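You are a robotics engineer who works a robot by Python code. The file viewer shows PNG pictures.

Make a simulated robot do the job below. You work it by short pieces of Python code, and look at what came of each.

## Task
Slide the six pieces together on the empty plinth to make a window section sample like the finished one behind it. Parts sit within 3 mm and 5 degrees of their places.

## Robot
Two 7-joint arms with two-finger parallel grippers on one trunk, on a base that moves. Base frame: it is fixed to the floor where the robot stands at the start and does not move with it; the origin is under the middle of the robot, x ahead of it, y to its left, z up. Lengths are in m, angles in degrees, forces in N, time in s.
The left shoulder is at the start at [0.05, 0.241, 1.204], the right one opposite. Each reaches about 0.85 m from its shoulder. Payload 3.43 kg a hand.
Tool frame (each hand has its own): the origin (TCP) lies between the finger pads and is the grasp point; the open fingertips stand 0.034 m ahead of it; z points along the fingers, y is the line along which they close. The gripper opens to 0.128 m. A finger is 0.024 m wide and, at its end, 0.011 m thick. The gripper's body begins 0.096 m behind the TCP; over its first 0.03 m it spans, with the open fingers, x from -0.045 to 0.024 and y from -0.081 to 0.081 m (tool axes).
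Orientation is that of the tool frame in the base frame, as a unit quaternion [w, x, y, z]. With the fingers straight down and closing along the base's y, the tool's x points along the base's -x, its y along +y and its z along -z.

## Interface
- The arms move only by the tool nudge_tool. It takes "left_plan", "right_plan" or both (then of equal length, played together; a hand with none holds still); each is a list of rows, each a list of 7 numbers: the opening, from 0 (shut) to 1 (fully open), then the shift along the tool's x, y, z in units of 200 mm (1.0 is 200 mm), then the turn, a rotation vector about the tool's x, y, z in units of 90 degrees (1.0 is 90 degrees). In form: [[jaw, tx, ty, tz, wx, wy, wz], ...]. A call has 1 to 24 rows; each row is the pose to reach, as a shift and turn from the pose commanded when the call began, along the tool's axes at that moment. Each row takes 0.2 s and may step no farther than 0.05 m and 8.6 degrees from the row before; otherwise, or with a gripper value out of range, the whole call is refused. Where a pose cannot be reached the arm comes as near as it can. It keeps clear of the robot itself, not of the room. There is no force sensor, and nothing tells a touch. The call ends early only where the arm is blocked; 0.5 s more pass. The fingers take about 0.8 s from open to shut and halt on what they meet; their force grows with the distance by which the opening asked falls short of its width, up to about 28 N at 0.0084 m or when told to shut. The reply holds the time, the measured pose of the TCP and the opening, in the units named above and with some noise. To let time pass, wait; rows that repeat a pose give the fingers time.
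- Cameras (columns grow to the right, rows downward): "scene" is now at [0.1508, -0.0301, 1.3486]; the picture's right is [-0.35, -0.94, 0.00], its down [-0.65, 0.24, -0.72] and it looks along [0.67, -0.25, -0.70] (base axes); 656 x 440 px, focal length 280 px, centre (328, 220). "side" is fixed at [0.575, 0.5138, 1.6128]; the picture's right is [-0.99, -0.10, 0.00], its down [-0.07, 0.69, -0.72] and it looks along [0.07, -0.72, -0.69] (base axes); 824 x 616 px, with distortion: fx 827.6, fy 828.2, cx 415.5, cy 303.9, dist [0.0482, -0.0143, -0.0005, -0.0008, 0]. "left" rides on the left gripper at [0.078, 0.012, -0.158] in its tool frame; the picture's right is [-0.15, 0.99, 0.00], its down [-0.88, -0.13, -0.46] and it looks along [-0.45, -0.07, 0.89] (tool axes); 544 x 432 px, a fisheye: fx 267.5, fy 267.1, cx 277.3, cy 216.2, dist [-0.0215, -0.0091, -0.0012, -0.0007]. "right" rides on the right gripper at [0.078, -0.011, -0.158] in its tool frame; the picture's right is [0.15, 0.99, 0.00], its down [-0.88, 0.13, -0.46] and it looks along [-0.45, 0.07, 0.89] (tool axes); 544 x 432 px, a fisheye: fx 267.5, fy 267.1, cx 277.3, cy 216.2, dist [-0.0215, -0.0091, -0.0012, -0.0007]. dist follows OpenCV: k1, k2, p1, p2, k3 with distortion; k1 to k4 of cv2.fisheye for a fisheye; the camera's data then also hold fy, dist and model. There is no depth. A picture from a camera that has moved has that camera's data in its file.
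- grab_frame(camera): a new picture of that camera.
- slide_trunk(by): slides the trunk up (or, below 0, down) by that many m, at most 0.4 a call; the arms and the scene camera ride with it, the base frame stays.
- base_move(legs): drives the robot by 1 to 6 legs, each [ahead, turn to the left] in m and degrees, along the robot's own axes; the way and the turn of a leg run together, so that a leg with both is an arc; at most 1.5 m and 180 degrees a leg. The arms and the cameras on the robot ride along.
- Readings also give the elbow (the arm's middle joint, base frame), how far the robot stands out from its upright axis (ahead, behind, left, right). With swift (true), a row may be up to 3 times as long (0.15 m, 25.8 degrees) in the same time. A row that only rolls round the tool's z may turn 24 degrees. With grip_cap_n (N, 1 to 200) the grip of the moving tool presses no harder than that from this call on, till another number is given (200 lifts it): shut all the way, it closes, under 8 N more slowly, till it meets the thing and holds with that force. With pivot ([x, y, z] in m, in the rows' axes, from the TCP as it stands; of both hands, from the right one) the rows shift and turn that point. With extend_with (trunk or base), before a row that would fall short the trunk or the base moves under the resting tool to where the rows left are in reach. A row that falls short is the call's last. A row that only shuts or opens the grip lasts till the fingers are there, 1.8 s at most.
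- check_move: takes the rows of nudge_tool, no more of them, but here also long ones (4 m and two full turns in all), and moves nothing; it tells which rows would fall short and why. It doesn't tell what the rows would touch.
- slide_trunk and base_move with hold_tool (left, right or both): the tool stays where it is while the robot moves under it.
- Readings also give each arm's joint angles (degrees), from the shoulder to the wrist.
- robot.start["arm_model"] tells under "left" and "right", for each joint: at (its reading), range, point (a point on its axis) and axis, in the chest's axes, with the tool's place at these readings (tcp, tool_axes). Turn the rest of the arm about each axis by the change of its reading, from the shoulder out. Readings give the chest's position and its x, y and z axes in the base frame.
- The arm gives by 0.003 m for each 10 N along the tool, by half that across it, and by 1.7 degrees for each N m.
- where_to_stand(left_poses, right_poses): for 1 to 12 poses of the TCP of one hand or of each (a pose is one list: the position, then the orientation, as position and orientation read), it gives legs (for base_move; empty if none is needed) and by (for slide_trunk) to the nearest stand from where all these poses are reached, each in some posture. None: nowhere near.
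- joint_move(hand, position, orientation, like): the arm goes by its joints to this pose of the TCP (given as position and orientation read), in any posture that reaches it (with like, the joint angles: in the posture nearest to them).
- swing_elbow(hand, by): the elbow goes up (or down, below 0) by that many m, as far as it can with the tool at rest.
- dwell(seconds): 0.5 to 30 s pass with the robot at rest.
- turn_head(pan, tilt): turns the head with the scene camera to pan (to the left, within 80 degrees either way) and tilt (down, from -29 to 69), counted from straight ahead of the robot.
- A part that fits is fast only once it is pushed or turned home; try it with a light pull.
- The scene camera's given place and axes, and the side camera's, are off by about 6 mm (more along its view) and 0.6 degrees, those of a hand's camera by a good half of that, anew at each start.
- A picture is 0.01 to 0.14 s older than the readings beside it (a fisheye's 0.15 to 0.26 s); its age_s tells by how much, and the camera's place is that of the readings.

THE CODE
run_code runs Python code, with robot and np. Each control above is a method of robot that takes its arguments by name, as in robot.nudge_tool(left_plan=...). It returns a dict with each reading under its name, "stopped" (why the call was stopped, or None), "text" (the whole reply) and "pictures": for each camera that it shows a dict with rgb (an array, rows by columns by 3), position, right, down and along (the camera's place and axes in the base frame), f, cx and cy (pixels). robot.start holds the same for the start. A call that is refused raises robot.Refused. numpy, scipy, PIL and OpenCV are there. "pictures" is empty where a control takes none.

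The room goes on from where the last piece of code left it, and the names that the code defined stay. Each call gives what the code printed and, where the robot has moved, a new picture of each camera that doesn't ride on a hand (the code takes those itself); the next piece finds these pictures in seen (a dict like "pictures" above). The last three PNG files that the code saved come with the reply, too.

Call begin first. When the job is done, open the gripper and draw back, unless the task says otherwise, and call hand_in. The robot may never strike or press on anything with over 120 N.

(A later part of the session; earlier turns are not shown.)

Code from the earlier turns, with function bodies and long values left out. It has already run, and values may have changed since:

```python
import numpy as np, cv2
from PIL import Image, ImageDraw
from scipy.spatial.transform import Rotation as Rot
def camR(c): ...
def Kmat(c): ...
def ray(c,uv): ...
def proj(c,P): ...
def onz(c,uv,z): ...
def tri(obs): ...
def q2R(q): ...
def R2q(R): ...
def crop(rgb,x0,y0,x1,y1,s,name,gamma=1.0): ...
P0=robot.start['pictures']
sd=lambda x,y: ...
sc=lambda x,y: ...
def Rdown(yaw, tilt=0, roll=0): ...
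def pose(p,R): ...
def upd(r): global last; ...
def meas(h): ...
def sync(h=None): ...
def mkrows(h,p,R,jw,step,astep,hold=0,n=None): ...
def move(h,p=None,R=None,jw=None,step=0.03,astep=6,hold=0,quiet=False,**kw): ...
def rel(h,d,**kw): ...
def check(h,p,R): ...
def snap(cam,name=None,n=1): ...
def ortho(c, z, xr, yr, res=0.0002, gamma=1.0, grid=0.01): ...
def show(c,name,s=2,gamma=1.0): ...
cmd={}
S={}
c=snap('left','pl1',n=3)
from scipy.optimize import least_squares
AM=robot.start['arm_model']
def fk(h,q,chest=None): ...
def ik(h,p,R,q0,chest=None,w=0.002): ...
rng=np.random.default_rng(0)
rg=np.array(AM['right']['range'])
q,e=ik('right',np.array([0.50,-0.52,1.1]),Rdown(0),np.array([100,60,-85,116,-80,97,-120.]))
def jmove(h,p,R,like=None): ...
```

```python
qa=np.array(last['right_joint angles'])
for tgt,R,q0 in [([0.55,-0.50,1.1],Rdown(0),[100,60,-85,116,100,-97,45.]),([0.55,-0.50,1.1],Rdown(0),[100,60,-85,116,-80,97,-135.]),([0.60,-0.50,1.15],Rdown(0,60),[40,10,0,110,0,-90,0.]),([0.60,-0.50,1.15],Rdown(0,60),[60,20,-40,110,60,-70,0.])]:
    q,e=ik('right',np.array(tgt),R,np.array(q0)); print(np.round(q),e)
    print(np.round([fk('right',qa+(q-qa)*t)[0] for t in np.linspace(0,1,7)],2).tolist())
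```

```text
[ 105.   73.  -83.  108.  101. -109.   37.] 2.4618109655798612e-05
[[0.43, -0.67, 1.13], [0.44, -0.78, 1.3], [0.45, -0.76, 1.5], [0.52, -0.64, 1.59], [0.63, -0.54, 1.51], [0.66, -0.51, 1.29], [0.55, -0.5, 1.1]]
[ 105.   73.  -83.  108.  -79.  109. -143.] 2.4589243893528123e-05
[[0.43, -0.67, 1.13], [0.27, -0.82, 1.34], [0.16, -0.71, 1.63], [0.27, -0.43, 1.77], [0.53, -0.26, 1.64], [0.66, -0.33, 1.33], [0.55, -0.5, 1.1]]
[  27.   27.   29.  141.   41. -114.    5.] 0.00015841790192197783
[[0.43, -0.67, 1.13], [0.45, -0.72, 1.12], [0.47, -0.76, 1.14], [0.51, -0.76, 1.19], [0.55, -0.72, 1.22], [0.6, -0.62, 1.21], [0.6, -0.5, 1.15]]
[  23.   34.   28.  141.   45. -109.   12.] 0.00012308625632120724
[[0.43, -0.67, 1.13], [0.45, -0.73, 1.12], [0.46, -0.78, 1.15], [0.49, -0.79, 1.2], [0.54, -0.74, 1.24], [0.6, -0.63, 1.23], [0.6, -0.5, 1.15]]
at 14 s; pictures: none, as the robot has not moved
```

```python
qc=np.array([105,73,-83,108,101,-109,37.])
for qb in [np.array([45,35,0,80,0,-100,-35.]),np.array([40,45,0,90,0,-105,-35.]),np.array([55,40,0,70,0,-105,-35.])]:
    P,R,pts=fk('right',qb); print(qb,P,R[:,2],'elbow',pts[3],'wrist',pts[5])
    print(np.round([fk('right',qa+(qb-qa)*t)[0] for t in np.linspace(0,1,6)],2).tolist())
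    print(np.round([fk('right',qb+(qc-qb)*t)[0] for t in np.linspace(0,1,6)],2).tolist())
```

```text
[  45.   35.    0.   80.    0. -100.  -35.] [ 0.7213 -0.7103  1.0181] [ 0.3022 -0.5392 -0.7861] elbow [ 0.402  -0.5417  1.0387] wrist [ 0.65   -0.583   1.2036]
[[0.43, -0.67, 1.13], [0.47, -0.75, 1.17], [0.53, -0.8, 1.21], [0.61, -0.8, 1.21], [0.69, -0.76, 1.15], [0.72, -0.71, 1.02]]
[[0.72, -0.71, 1.02], [0.76, -0.64, 1.11], [0.75, -0.57, 1.15], [0.71, -0.53, 1.15], [0.64, -0.52, 1.13], [0.55, -0.5, 1.1]]
[  40.   45.    0.   90.    0. -105.  -35.] [ 0.6601 -0.7586  1.0683] [ 0.2404 -0.6832 -0.6895] elbow [ 0.3645 -0.5831  1.0491] wrist [ 0.6034 -0.5973  1.2311]
[[0.43, -0.67, 1.13], [0.45, -0.76, 1.16], [0.48, -0.81, 1.21], [0.55, -0.82, 1.23], [0.63, -0.8, 1.19], [0.66, -0.76, 1.07]]
[[0.66, -0.76, 1.07], [0.71, -0.68, 1.12], [0.72, -0.6, 1.14], [0.68, -0.56, 1.14], [0.63, -0.53, 1.12], [0.55, -0.5, 1.1]]
[  55.   40.    0.   70.    0. -105.  -35.] [ 0.6918 -0.7656  1.0605] [ 0.1848 -0.5267 -0.8297] elbow [ 0.4143 -0.5632  1.0843] wrist [ 0.6482 -0.6413  1.2563]
[[0.43, -0.67, 1.13], [0.47, -0.75, 1.17], [0.53, -0.8, 1.22], [0.6, -0.81, 1.23], [0.67, -0.79, 1.17], [0.69, -0.77, 1.06]]
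[[0.69, -0.77, 1.06], [0.73, -0.7, 1.15], [0.73, -0.63, 1.18], [0.7, -0.57, 1.18], [0.64, -0.53, 1.14], [0.55, -0.5, 1.1]]
at 14 s; pictures: none, as the robot has not moved
```

```python
r=upd(robot.base_move(legs=[[-0.2,0]])); sync(); print(r['robot x, y, heading'],r['stopped'])
qb=np.array([40,45,0,90,0,-105,-35.])
P,R,_=fk('right',qb); print(P)
jmove('right',P,R,qb)
P,R,_=fk('right',qc); print(P)
jmove('right',P,Rdown(0),qc)
```

```text
[-0.0425, -0.1209, 0.0] None
[ 0.4583 -0.7584  1.0689]
right [ 0.4573 -0.7584  1.0679] [0.091, -0.101, 0.913, -0.386] [46.5, 63.5, -25.1, 90.5, 23.4, -100.9, -15.2]
[ 0.3491 -0.5004  1.1   ]
right [ 0.349  -0.5005  1.0999] [0.0, 0.0, 1.0, -0.002] [83.2, 72.4, -61.1, 109.7, 95.7, -112.0, 37.6]
at 22 s; pictures: scene, side
```

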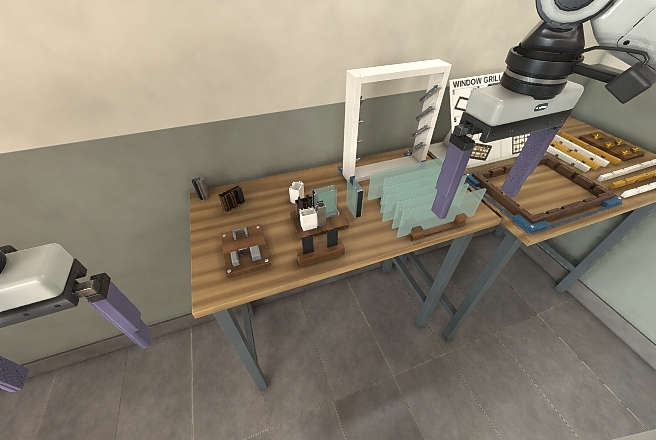

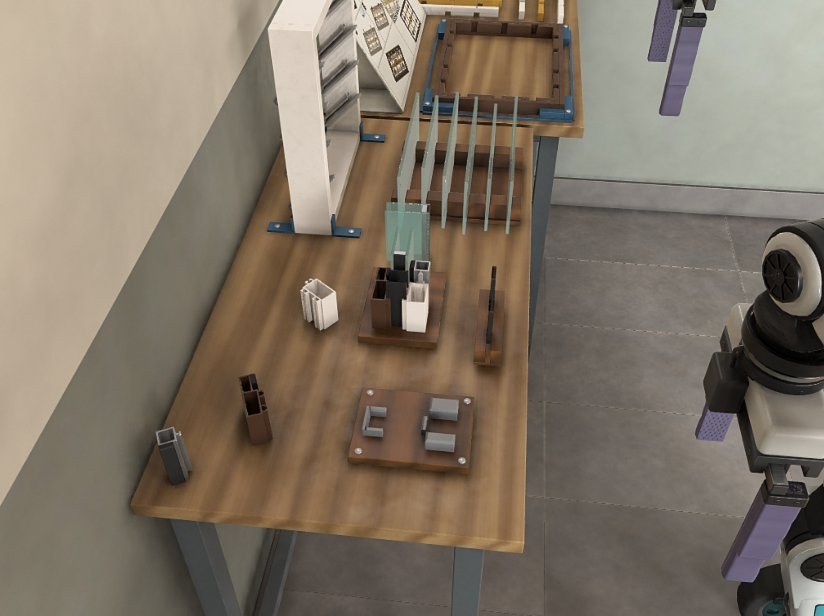

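```python
print(onz(P0['left'],[(283,40),(200,55)],0.1), onz(P0['right'],[(365,78),(400,98),(465,122)],0.1), onz(P0['right'],[(400,98),(465,122)],0.4))
r=upd(robot.base_move(legs=[[0.22,0]])); sync(); print(r['text'])
cmd['left'][1]=Rdown(0) if False else cmd['left'][1]
c=snap('left'); show(c,'a.png')
print(check('right',[0.74,-0.32,0.96],Rdown(0)))
```

```text
[[ 0.0782  0.136   0.1   ]
 [ 0.074  -0.1988  0.1   ]] [[ 0.0579 -0.1879  0.1   ]
 [ 0.1022  0.0011  0.1   ]
 [ 0.0954  0.4269  0.1   ]] [[ 0.1263 -0.1408  0.4   ]
 [ 0.1212  0.1773  0.4   ]]
time: 24.0
left_position: [0.5678, 0.0831, 1.0175]
left_orientation: [-0.003, -0.003, 1.0, 0.001]
left_width: 0.1281
left_joint angles: [83.8, 50.7, -77.0, 118.7, -89.4, 99.1, -112.4]
left_elbow: [0.4333, 0.3464, 1.2062]
right_position: [0.573, -0.4967, 1.0992]
right_orientation: [-0.003, -0.004, 1.0, -0.002]
right_width: 0.128
right_joint angles: [83.2, 72.4, -61.0, 109.6, 95.7, -112.1, 37.6]
right_elbow: [0.3422, -0.651, 1.2215]
trunk travel left (down, up): [-0.397, 0.004]
robot x, y, heading: [0.1762, -0.122, 0.4]
stands out: [0.443, 0.28, 0.532, 0.598]
chest position: [0.178, -0.1215, 1.2265]
chest axes: [[1.0, 0.0042, -0.002], [-0.0042, 1.0, -0.0001], [0.002, 0.0001, 1.0]]
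head pan, tilt: [-20.4, 44.2]
every row is in reach
at 24 s; pictures: scene, side, a.png
```

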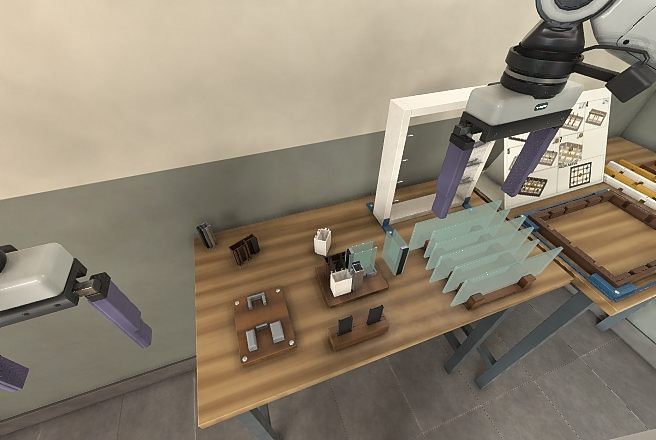

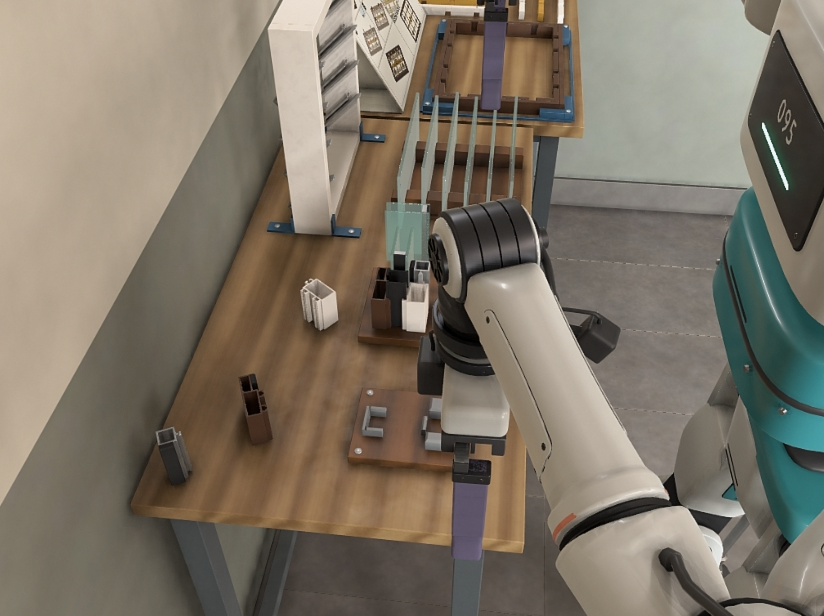

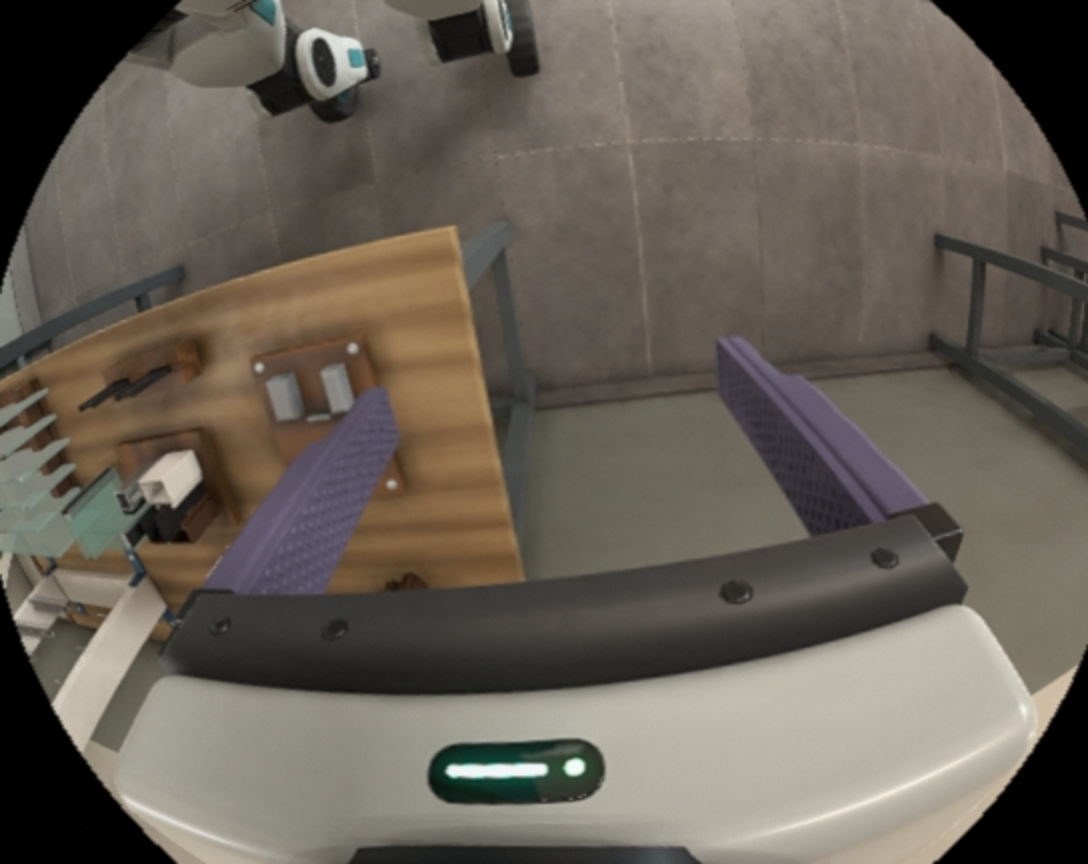

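```python
move('right',[0.56,-0.38,1.08],Rdown(0))
r=upd(robot.base_move(legs=[[0.10,0]])); sync(); print(r['robot x, y, heading'],r['stopped'])
move('right',[0.74,-0.31,0.98],Rdown(0))
c=snap('right','sm0',n=3); show(c,'a.png'); print(c['position'])
```

```text
right at [ 0.5602 -0.3834  1.0791] err mm [ 0.2 -3.4 -0.9] rot [-0.11 -0.11  0.  ] w 0.128 j [81.9, 58.6, -62.4, 119.1, 96.3, -110.1, 60.9]
[0.2673, -0.123, 0.1] stopped in leg 1: the robot was blocked (the scanner: something stands in the base's way); the commanded pose is now the measured one
right at [ 0.7408 -0.3128  0.9794] err mm [ 0.8 -2.8 -0.6] rot [0. 0. 0.] w 0.128 j [77.8, 40.9, -75.4, 99.0, 81.9, -97.9, 56.7]
[ 0.6605 -0.3224  1.1375]
at 32 s; pictures: scene, side, a.png
```

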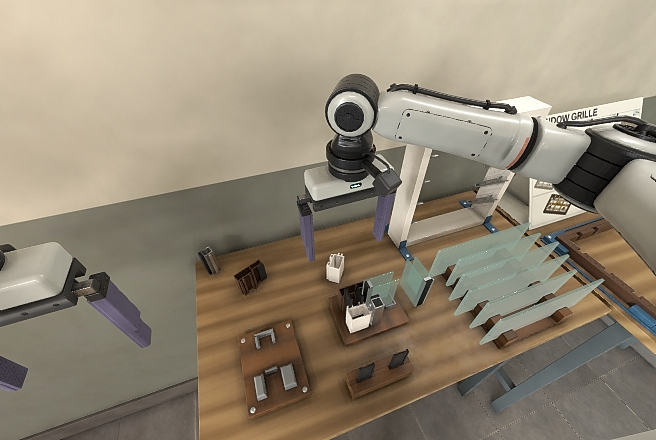

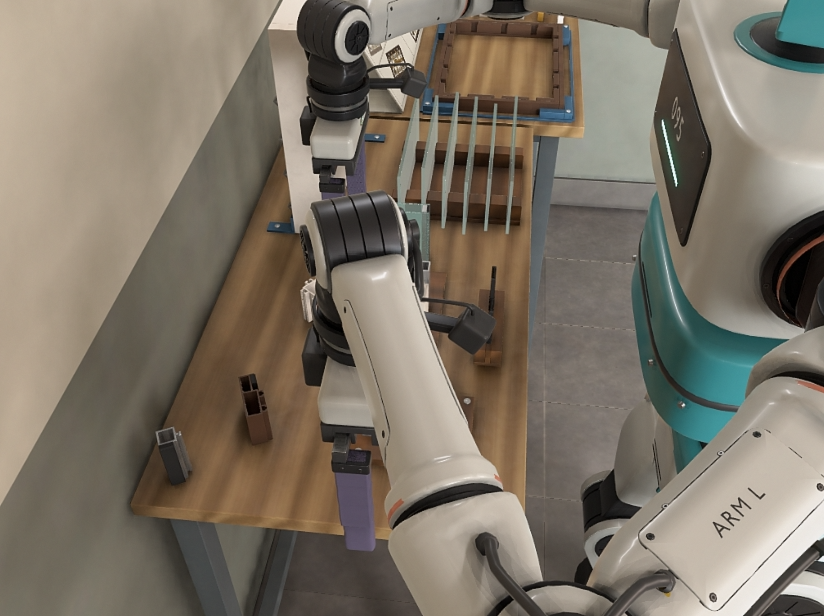

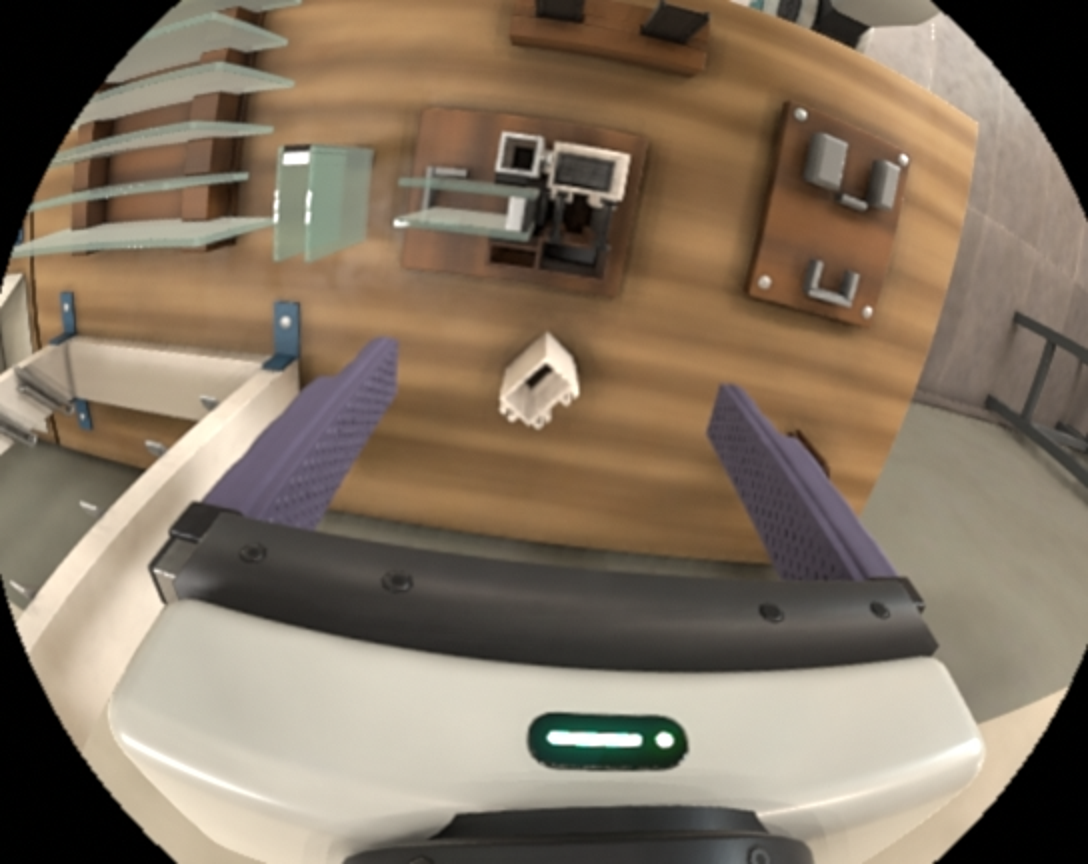

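```python
move('right',[0.755,-0.305,0.93],Rdown(0))
c=snap('right','sm1',n=3)
move('right',[0.755,-0.305,0.86],Rdown(0),step=0.02)
c=snap('right','sm2',n=6); show(c,'a.png'); print(c['position'])
ortho(c,0.86,(0.62,0.73),(-0.41,-0.27),res=0.00012,gamma=0.6).save('b.png')
```

```text
right at [ 0.7556 -0.3048  0.9298] err mm [ 0.6  0.2 -0.2] rot [ 0.    0.   -0.11] w 0.128 j [73.5, 38.1, -77.5, 93.8, 77.3, -92.9, 54.3]
right at [ 0.7569 -0.3045  0.8604] err mm [1.9 0.5 0.4] rot [ 0.   -0.11  0.  ] w 0.128 j [67.3, 36.6, -81.3, 89.4, 71.8, -84.7, 52.5]
[ 0.6785 -0.3175  1.0172]
at 34 s; pictures: scene, side, a.png, b.png
```

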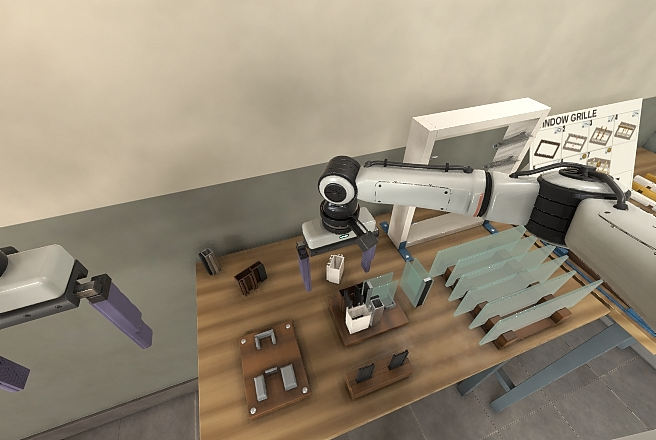

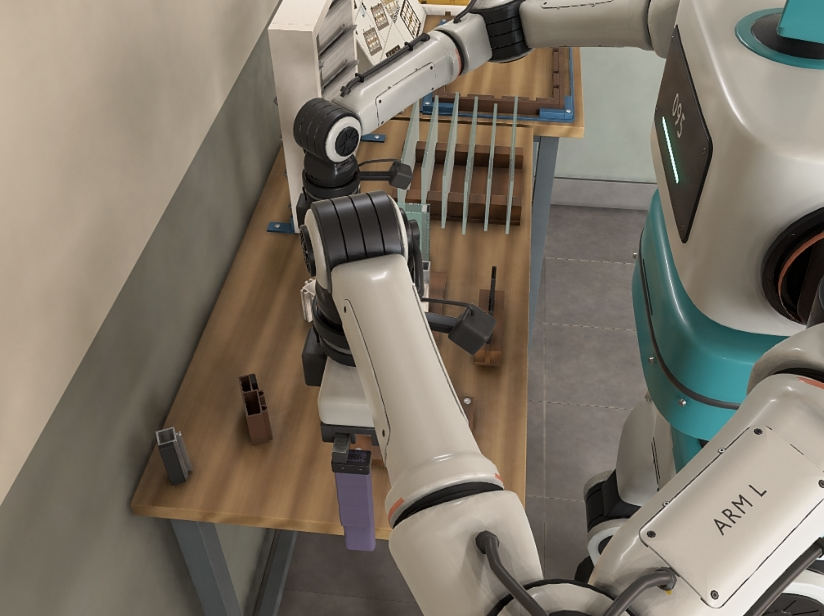

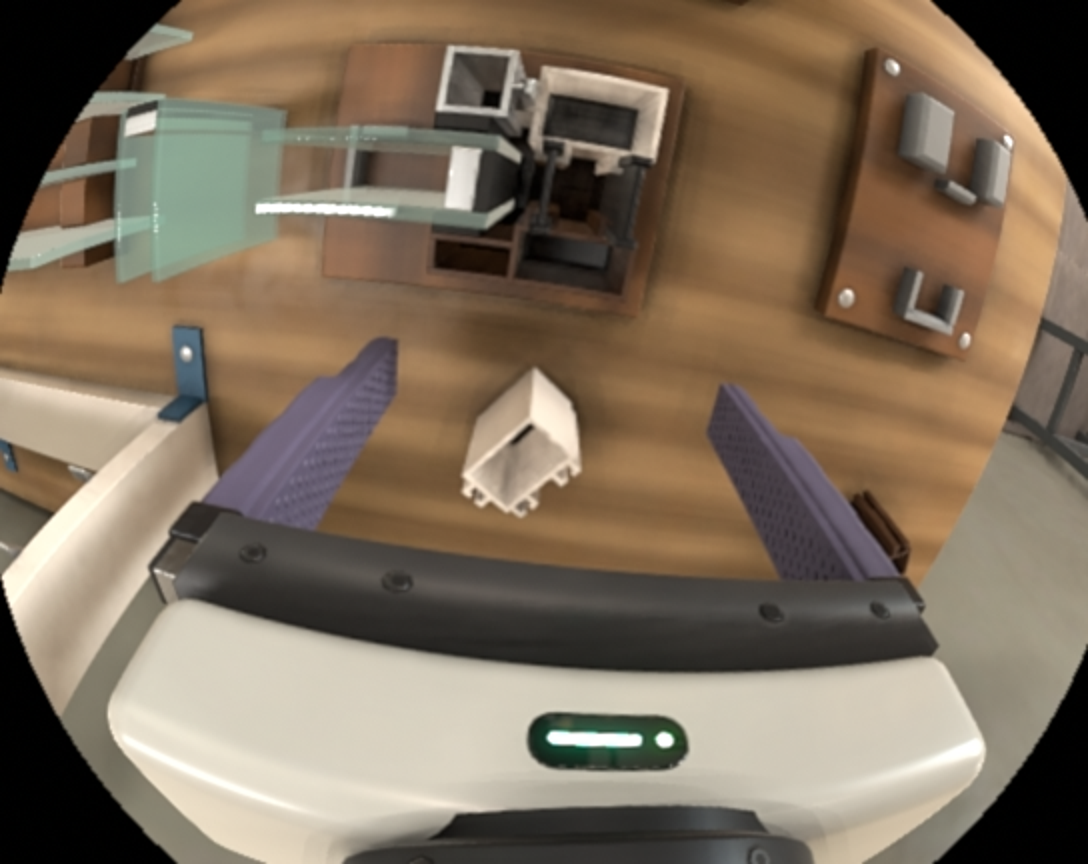

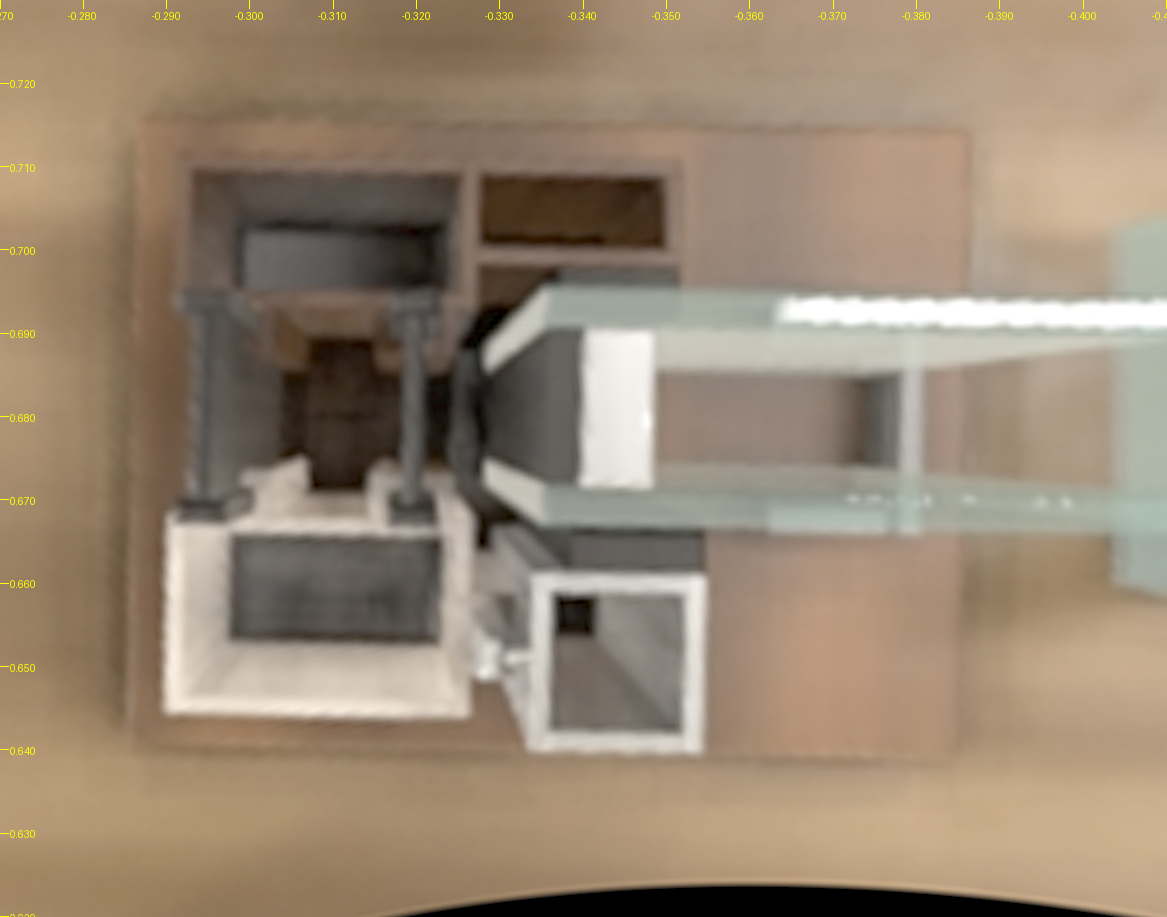

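```python
import time
move('right',[0.755,-0.305,0.92],step=0.02)
move('right',[0.735,-0.32,0.95]); snap('right','sm3',n=4)
move('right',[0.735,-0.29,0.93]); snap('right','sm4',n=4)
move('right',[0.76,-0.285,0.91]); snap('right','sm5',n=4)
move('right',[0.76,-0.285,0.89]); snap('right','sm6',n=4)
move('right',[0.76,-0.30,0.96]);
move('right',[0.66,-0.32,0.96]); snap('right','sm7',n=4)
move('right',[0.62,-0.30,0.96]); snap('right','sm8',n=4)
show(S['sm7'],'a.png'); show(S['sm8'],'b.png')
ortho(S['sm6'],0.86,(0.62,0.73),(-0.41,-0.27),res=0.00012,gamma=0.6).save('c.png')
```

```text
right at [ 0.756  -0.305   0.9202] err mm [1.  0.  0.2] rot [-0.   -0.23 -0.11] w 0.128 j [72.0, 38.0, -77.8, 93.4, 75.8, -91.6, 54.0]
right at [ 0.7366 -0.3192  0.95  ] err mm [1.6 0.8 0. ] rot [ 0.23 -0.34  0.  ] w 0.128 j [73.5, 42.4, -75.7, 100.2, 78.4, -94.8, 56.0]
right at [ 0.7361 -0.2887  0.9309] err mm [1.1 1.3 0.9] rot [-0.11 -0.23 -0.11] w 0.128 j [72.0, 37.6, -77.0, 98.2, 76.0, -93.7, 58.9]
right at [ 0.7609 -0.2832  0.9114] err mm [0.9 1.8 1.4] rot [-0.   -0.23  0.  ] w 0.128 j [72.6, 34.2, -79.5, 90.7, 75.7, -90.7, 55.3]
right at [ 0.7601 -0.2845  0.8919] err mm [0.1 0.5 1.9] rot [-0.   -0.23  0.  ] w 0.128 j [70.8, 33.9, -80.2, 89.7, 74.1, -88.7, 54.9]
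right at [ 0.7617 -0.3002  0.962 ] err mm [ 1.7 -0.2  2. ] rot [-0.   -0.11 -0.11] w 0.128 j [76.3, 36.9, -75.7, 93.1, 79.2, -96.2, 54.5]
right at [ 0.6593 -0.3216  0.9621] err mm [-0.7 -1.6  2.1] rot [-0.   -0.23 -0.11] w 0.128 j [72.8, 50.5, -75.1, 118.8, 80.9, -96.3, 66.8]
right at [ 0.6203 -0.3019  0.9619] err mm [ 0.3 -1.9  1.9] rot [-0.11 -0.34 -0.11] w 0.128 j [71.6, 49.5, -75.5, 126.6, 80.4, -97.3, 75.3]
at 41 s; pictures: scene, side, a.png, b.png, c.png
```

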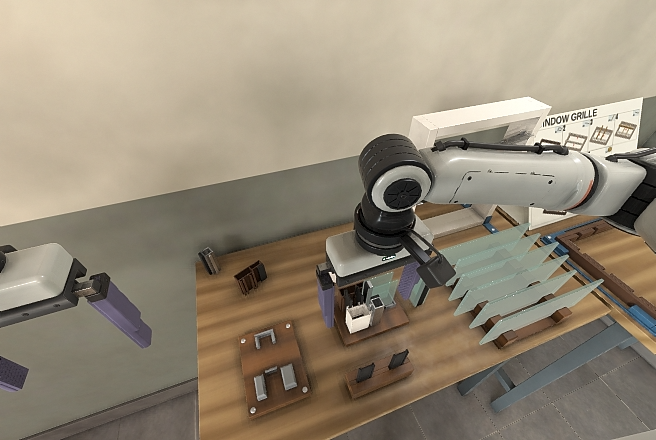

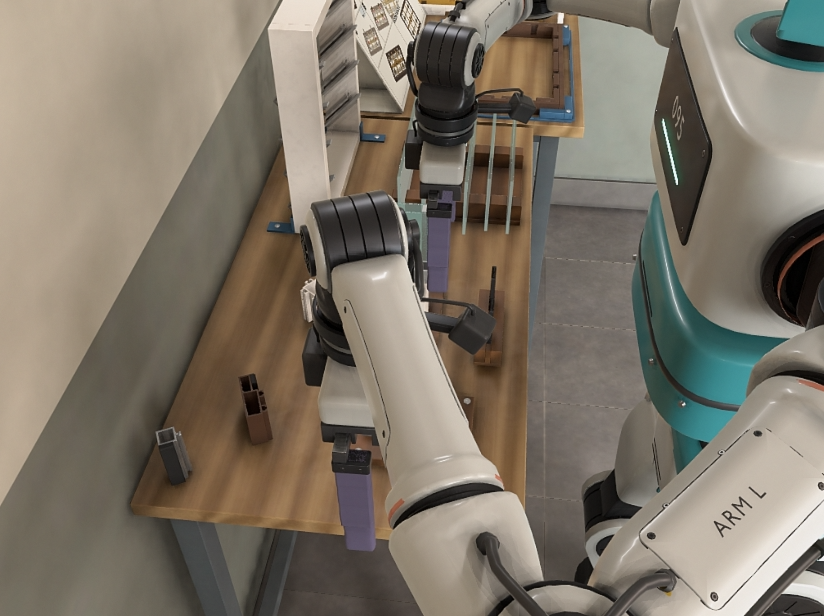

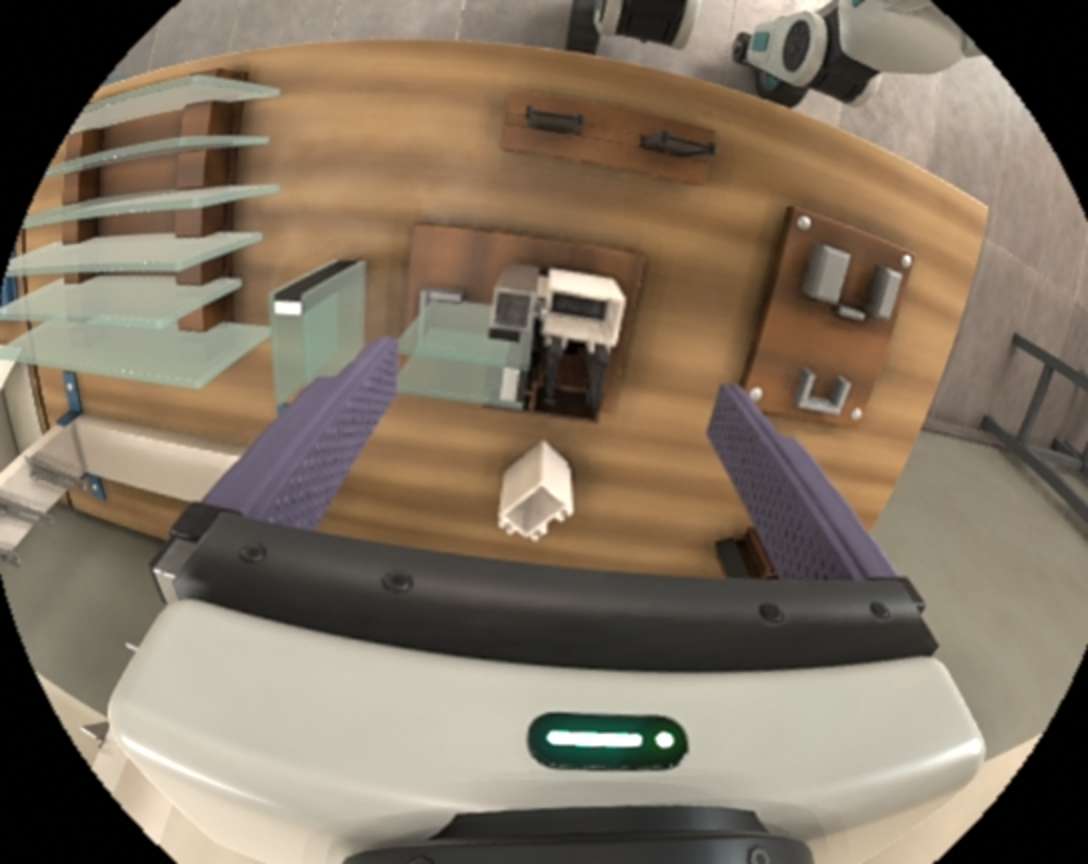

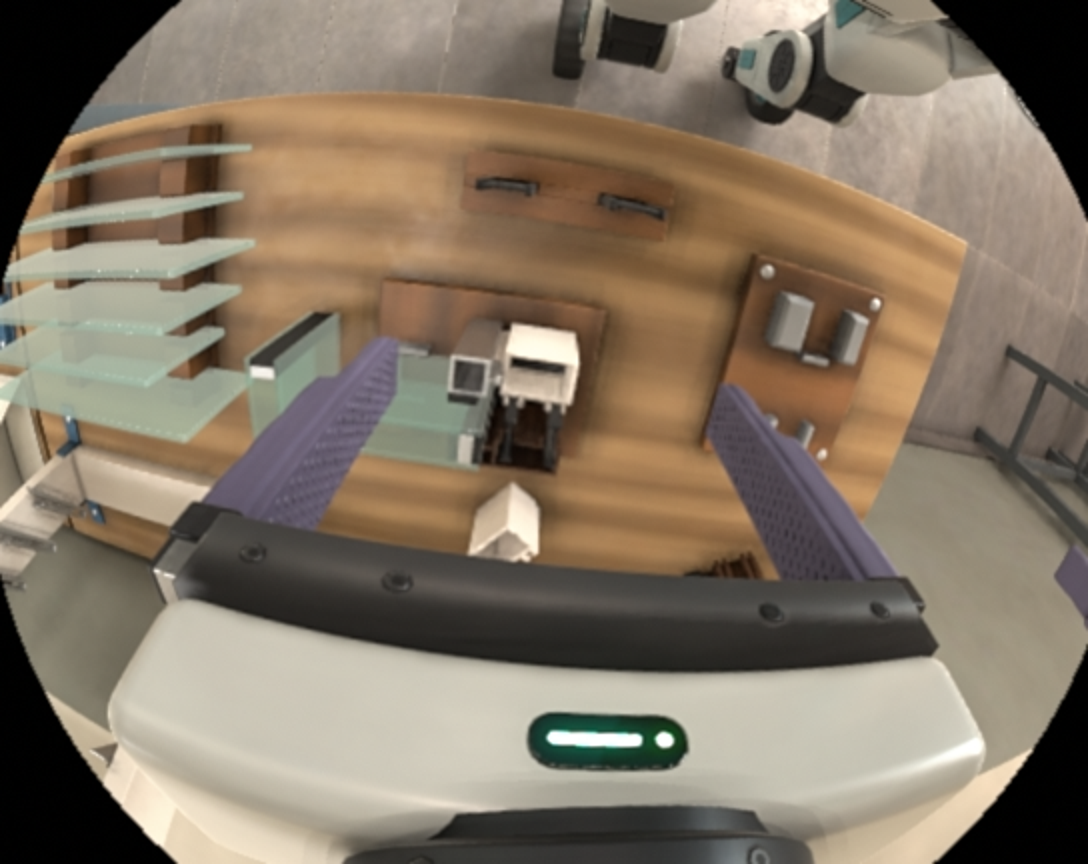

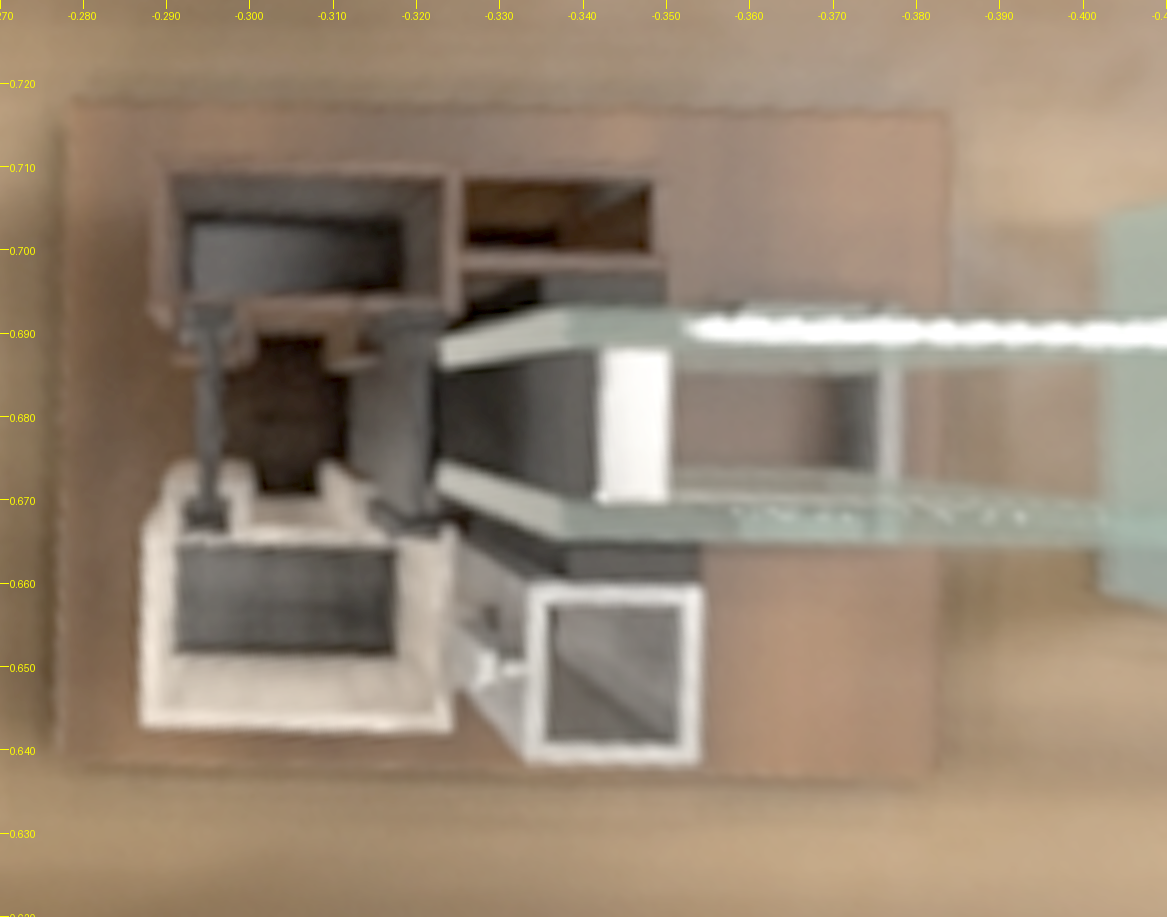

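```python
move('left',[0.56,0.25,1.05],Rdown(0),quiet=True)
def moveyaw(h,p,yaw,tilt=0,**kw):
    # go by yaw steps so the turn direction is the wanted one
    y0=yaws[h]; p0=cmd[h][0].copy(); p=np.array(p,float)
    n=max(1,int(np.ceil(abs(yaw-y0)/120)))
    q=kw.pop('quiet',False)
    for i in range(1,n+1):
        ok=move(h,p0+(p-p0)*i/n,Rdown(y0+(yaw-y0)*i/n,tilt),quiet=q or i<n,**kw)
        if not ok: 
            R=cmd[h][1]; a=np.degrees(np.arctan2(-R[0,1],R[1,1])); yaws[h]=y0+((a-y0+180)%360-180); return False
        yaws[h]=y0+(yaw-y0)*i/n
    return True
yaws={'left':0,'right':0}
moveyaw('right',[0.62,-0.27,0.93],0); snap('right','rk0',n=3)
views=[([0.66,-0.13,0.93],0,0),([0.66,-0.13,0.87],0,0),([0.66,-0.13,0.95],-40,0),([0.65,-0.11,0.93],45,0),([0.63,-0.10,0.93],90,0),([0.63,-0.10,0.87],90,0),([0.62,-0.10,0.95],135,0),([0.60,-0.125,0.93],180,0),([0.60,-0.125,0.88],180,0),([0.62,-0.11,0.95],90,0),([0.63,-0.15,0.94],90,20),([0.64,-0.125,0.94],0,20)]
for i,(p,y,t) in enumerate(views):
    if cmd['right'][0][2]<0.92: move('right',[cmd['right'][0][0],cmd['right'][0][1],0.93],quiet=True)
    if not moveyaw('right',p,y,t): break
    snap('right','rc%d'%i,n=3)
def sheet(names,fn,cols=3,s=1):
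    ims=[S[n]['rgb'] for n in names]
    while len(ims)%cols: ims.append(ims[0]*0)
    a=np.vstack([np.hstack(ims[i:i+cols]) for i in range(0,len(ims),cols)])
    Image.fromarray(a).resize((int(a.shape[1]*s),int(a.shape[0]*s))).save(fn)
sheet([n for n in S if n.startswith('rc')],'a.png')
```

```text
right at [ 0.6218 -0.2699  0.9305] err mm [1.8 0.1 0.5] rot [ 0.   -0.11  0.  ] w 0.128 j [69.2, 43.3, -79.6, 123.6, 75.1, -94.8, 78.6]
right at [ 0.6611 -0.129   0.9312] err mm [1.1 1.  1.2] rot [-0.11 -0.11  0.  ] w 0.128 j [72.7, 15.1, -81.6, 100.6, 74.1, -96.7, 83.6]
right at [ 0.6605 -0.1305  0.8713] err mm [ 0.5 -0.5  1.3] rot [ 0.   -0.11  0.  ] w 0.128 j [67.0, 15.4, -85.7, 97.7, 67.7, -90.9, 81.6]
right at [ 0.6603 -0.131   0.9522] err mm [ 0.3 -1.   2.2] rot [-0.15 -0.07  0.01] w 0.128 j [71.5, 14.8, -77.0, 101.8, 73.7, -101.3, 123.6]
right at [ 0.6503 -0.109   0.9304] err mm [0.3 1.  0.4] rot [ 0.15 -0.06  0.18] w 0.128 j [75.0, 12.3, -84.9, 100.1, 75.8, -94.3, 41.7]
right at [ 0.6302 -0.0996  0.9313] err mm [0.2 0.4 1.3] rot [ 0.08 -0.08  0.32] w 0.128 j [77.7, 11.1, -88.3, 102.7, 77.9, -91.9, 1.2]
right at [ 0.631 -0.1    0.871] err mm [1. 0. 1.] rot [-0.16 -0.16  0.16] w 0.128 j [72.1, 10.7, -93.0, 99.2, 71.5, -86.8, -0.3]
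right at [ 0.6204 -0.0997  0.9514] err mm [0.4 0.3 1.4] rot [ 0.17 -0.19  0.08] w 0.128 j [80.7, 11.1, -88.6, 105.2, 80.9, -91.9, -41.0]
right at [ 0.6011 -0.1249  0.9315] err mm [1.1 0.1 1.5] rot [-0.11 -0.11  0.23] w 0.128 j [80.4, 15.5, -92.6, 111.7, 79.5, -88.8, -83.4]
right at [ 0.5996 -0.124   0.8807] err mm [-0.4  1.   0.7] rot [0.   0.11 0.  ] w 0.128 j [76.8, 15.0, -97.9, 109.1, 74.2, -83.8, -84.0]
right at [ 0.6208 -0.1095  0.9504] err mm [0.8 0.5 0.4] rot [0.08 0.08 0.08] w 0.128 j [79.1, 12.8, -86.2, 106.7, 80.2, -94.3, 3.4]
right at [ 0.6298 -0.1494  0.9415] err mm [-0.2  0.6  1.5] rot [-0.05 -0.23 -0.12] w 0.128 j [69.9, 35.0, -80.1, 119.0, 77.3, -76.5, -8.3]
right at [ 0.6414 -0.1248  0.9401] err mm [1.4 0.2 0.1] rot [-0.07  0.08 -0.25] w 0.128 j [68.3, 14.5, -83.8, 118.7, 51.6, -103.7, 97.7]
at 71 s; pictures: scene, side, a.png
```

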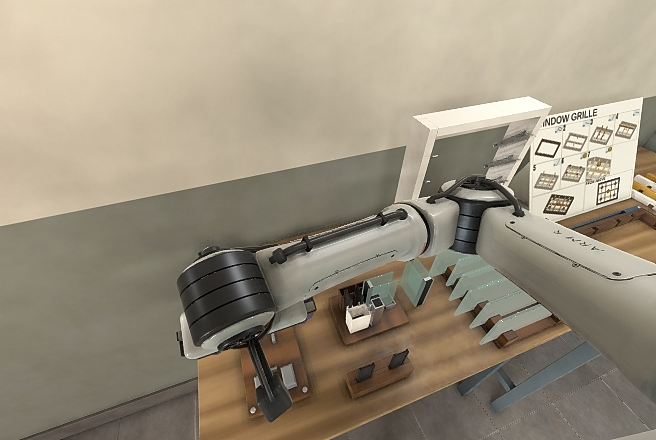

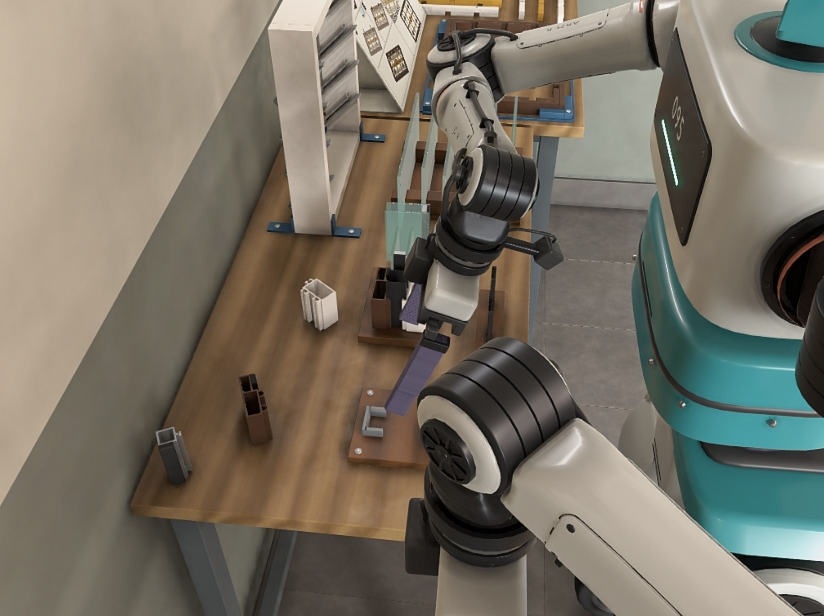

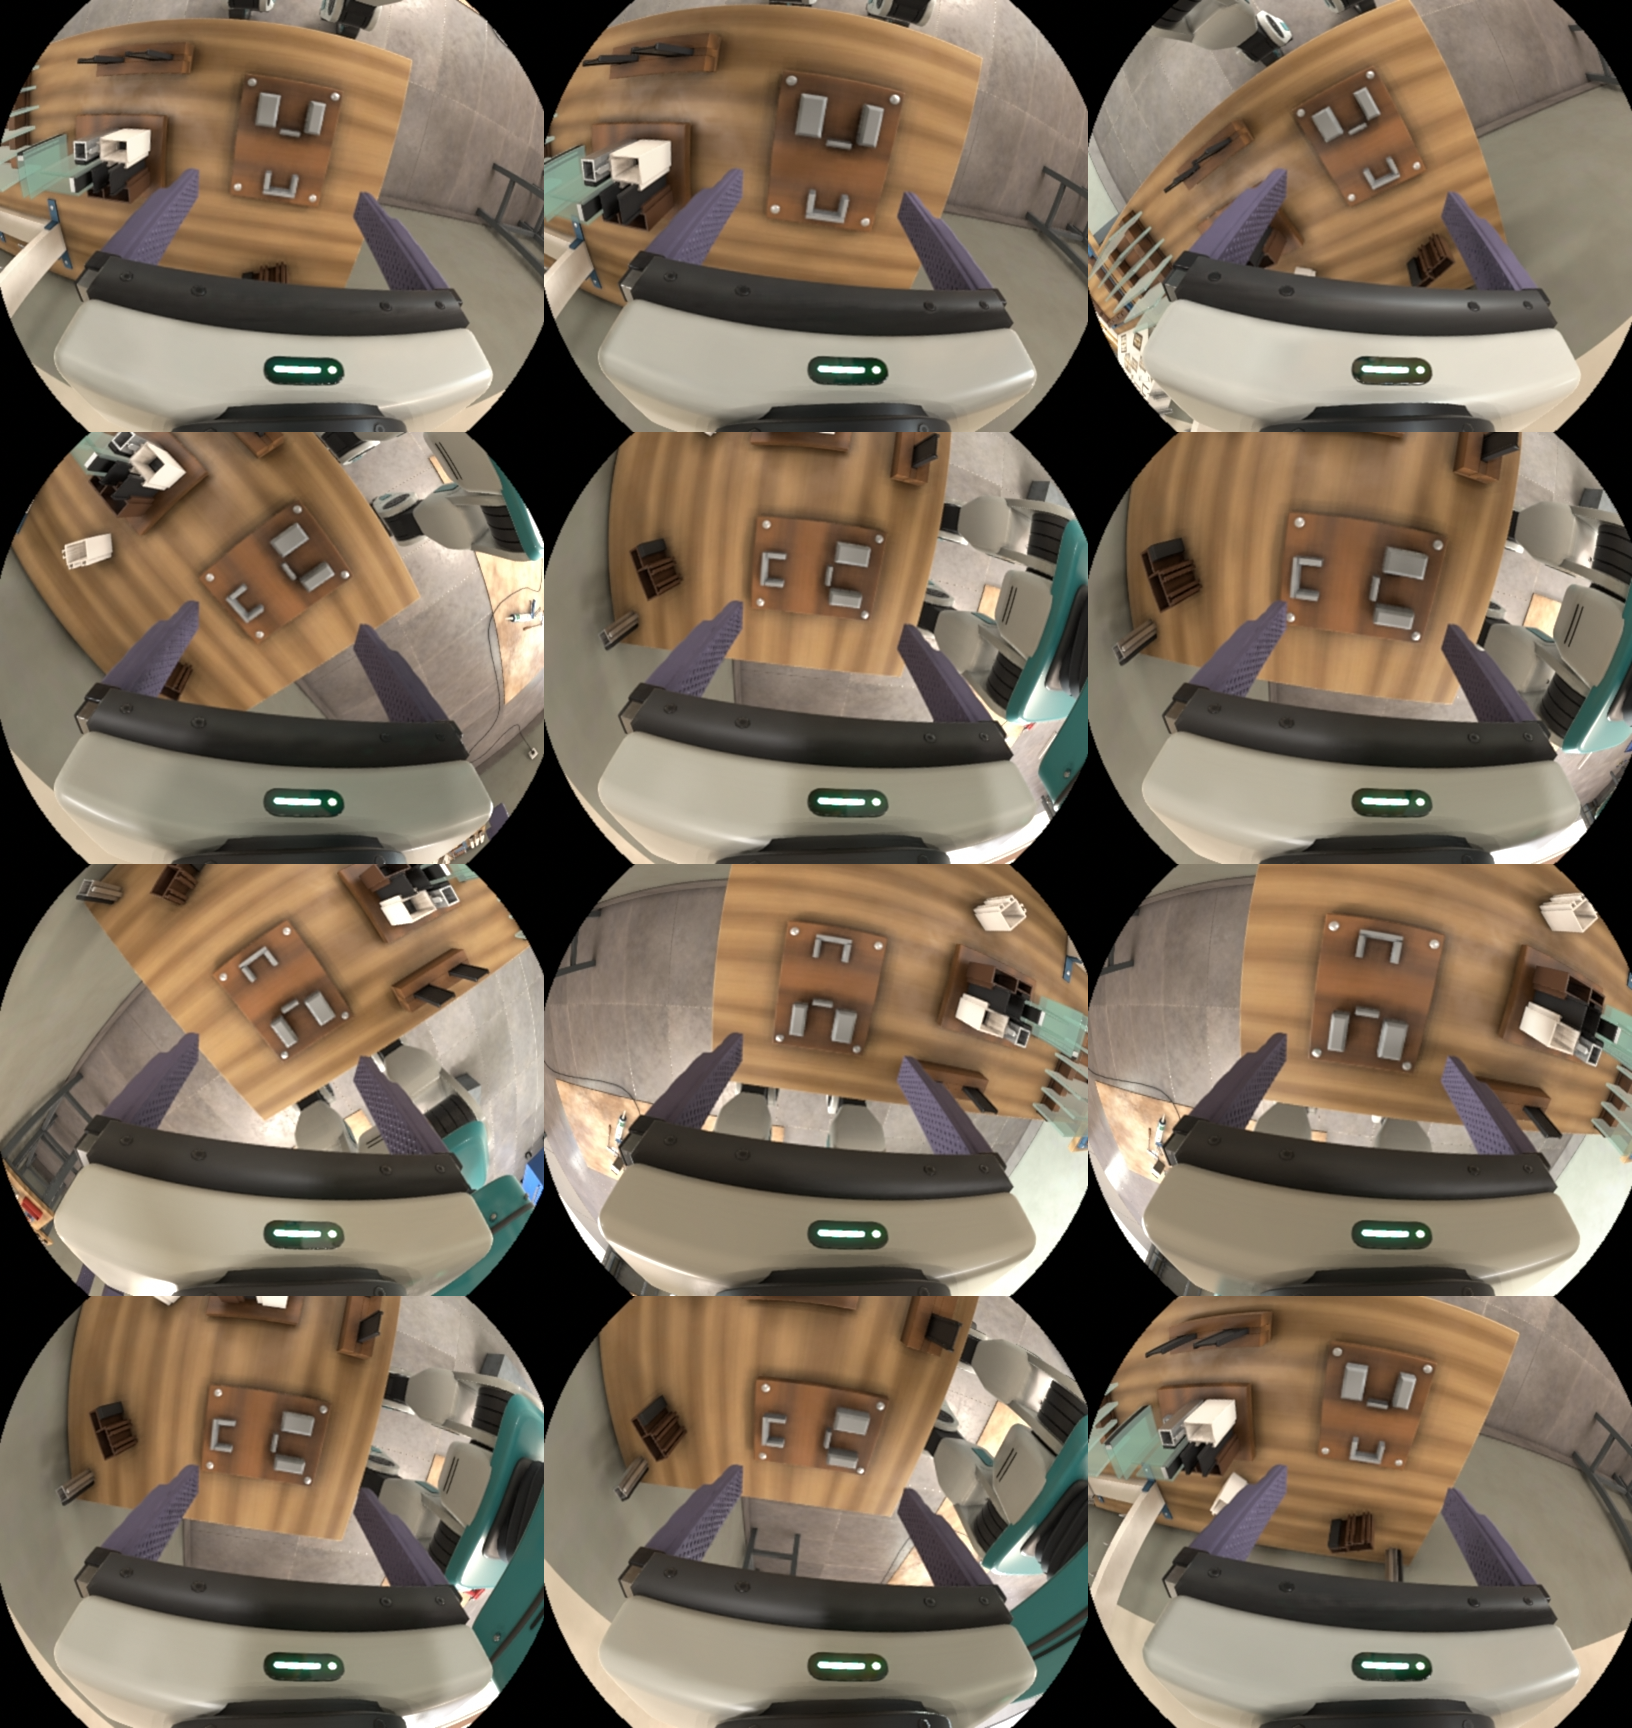

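```python
print('frame corner',tri([(P0['side'],(292,231)),(P0['scene'],(386,178))]), tri([(P0['side'],(270,25)),(P0['scene'],(398,61))]), tri([(P0['side'],(313,27)),(P0['scene'],(412,68))]))
moveyaw('right',[0.66,-0.16,0.96],0)
moveyaw('right',[0.775,-0.225,0.95],90); snap('right','wh0',n=3)
move('right',[0.775,-0.228,0.86],step=0.02); snap('right','wh1',n=6)
move('right',[0.775,-0.215,0.87],step=0.02); snap('right','wh2',n=6)
move('right',[0.775,-0.225,0.97])
move('right',[0.675,-0.385,0.97]); snap('right','gl0',n=4)
move('right',[0.65,-0.36,0.96]); snap('right','gl1',n=4)
move('right',[0.55,-0.27,0.95]); snap('right','rk1',n=4)
move('right',[0.545,-0.21,0.93]); snap('right','rk2',n=4)
sheet(['wh1','gl0','rk1','rk2'],'a.png',cols=2,s=1.5)
ortho(S['wh1'],0.84,(0.75,0.83),(-0.36,-0.27),res=0.0001).save('b.png')
```

```text
frame corner (array([ 0.8862, -0.5403,  0.7385]), [6.33, 2.87]) (array([ 0.8663, -0.4953,  1.1303]), [1.24, 0.66]) (array([ 0.812 , -0.5048,  1.1263]), [1.46, 0.82])
right at [ 0.6611 -0.1604  0.9611] err mm [ 1.1 -0.4  1.1] rot [ 0.57 -0.11  0.34] w 0.128 j [72.5, 20.5, -76.0, 106.1, 76.0, -101.2, 82.1]
right at [ 0.7751 -0.2267  0.9515] err mm [ 0.1 -1.7  1.5] rot [-0.08  0.24  0.32] w 0.128 j [78.1, 24.1, -79.9, 83.6, 78.8, -94.1, -31.9]
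right at [ 0.7759 -0.2281  0.8592] err mm [ 0.9 -0.1 -0.8] rot [-0.24  0.24  0.08] w 0.128 j [70.4, 22.9, -84.5, 78.9, 72.8, -84.6, -34.0]
right at [ 0.7752 -0.214   0.8726] err mm [0.2 1.  2.6] rot [-0.24  0.08  0.08] w 0.128 j [71.4, 21.2, -84.0, 78.6, 73.1, -86.0, -32.7]
right at [ 0.7749 -0.2263  0.973 ] err mm [-0.1 -1.3  3. ] rot [-0. -0.  0.] w 0.128 j [80.8, 24.5, -79.6, 84.5, 81.0, -95.8, -31.0]
right at [ 0.6735 -0.3851  0.9709] err mm [-1.5 -0.1  0.9] rot [-0.16 -0.    0.16] w 0.128 j [76.6, 59.8, -76.9, 115.9, 84.6, -94.3, -34.8]
right at [ 0.6498 -0.3619  0.9598] err mm [-0.2 -1.9 -0.2] rot [-0.32 -0.    0.16] w 0.128 j [75.1, 58.5, -77.6, 121.4, 83.0, -93.9, -28.0]
right at [ 0.5514 -0.2707  0.9494] err mm [ 1.4 -0.7 -0.6] rot [-0.32 -0.    0.16] w 0.128 j [72.0, 45.4, -80.6, 138.3, 78.9, -97.2, 1.3]
right at [ 0.5453 -0.211   0.9309] err mm [ 0.3 -1.   0.9] rot [-0.16 -0.    0.16] w 0.128 j [71.0, 31.9, -84.8, 133.3, 74.8, -97.4, 9.8]
at 83 s; pictures: scene, side, a.png, b.png
```

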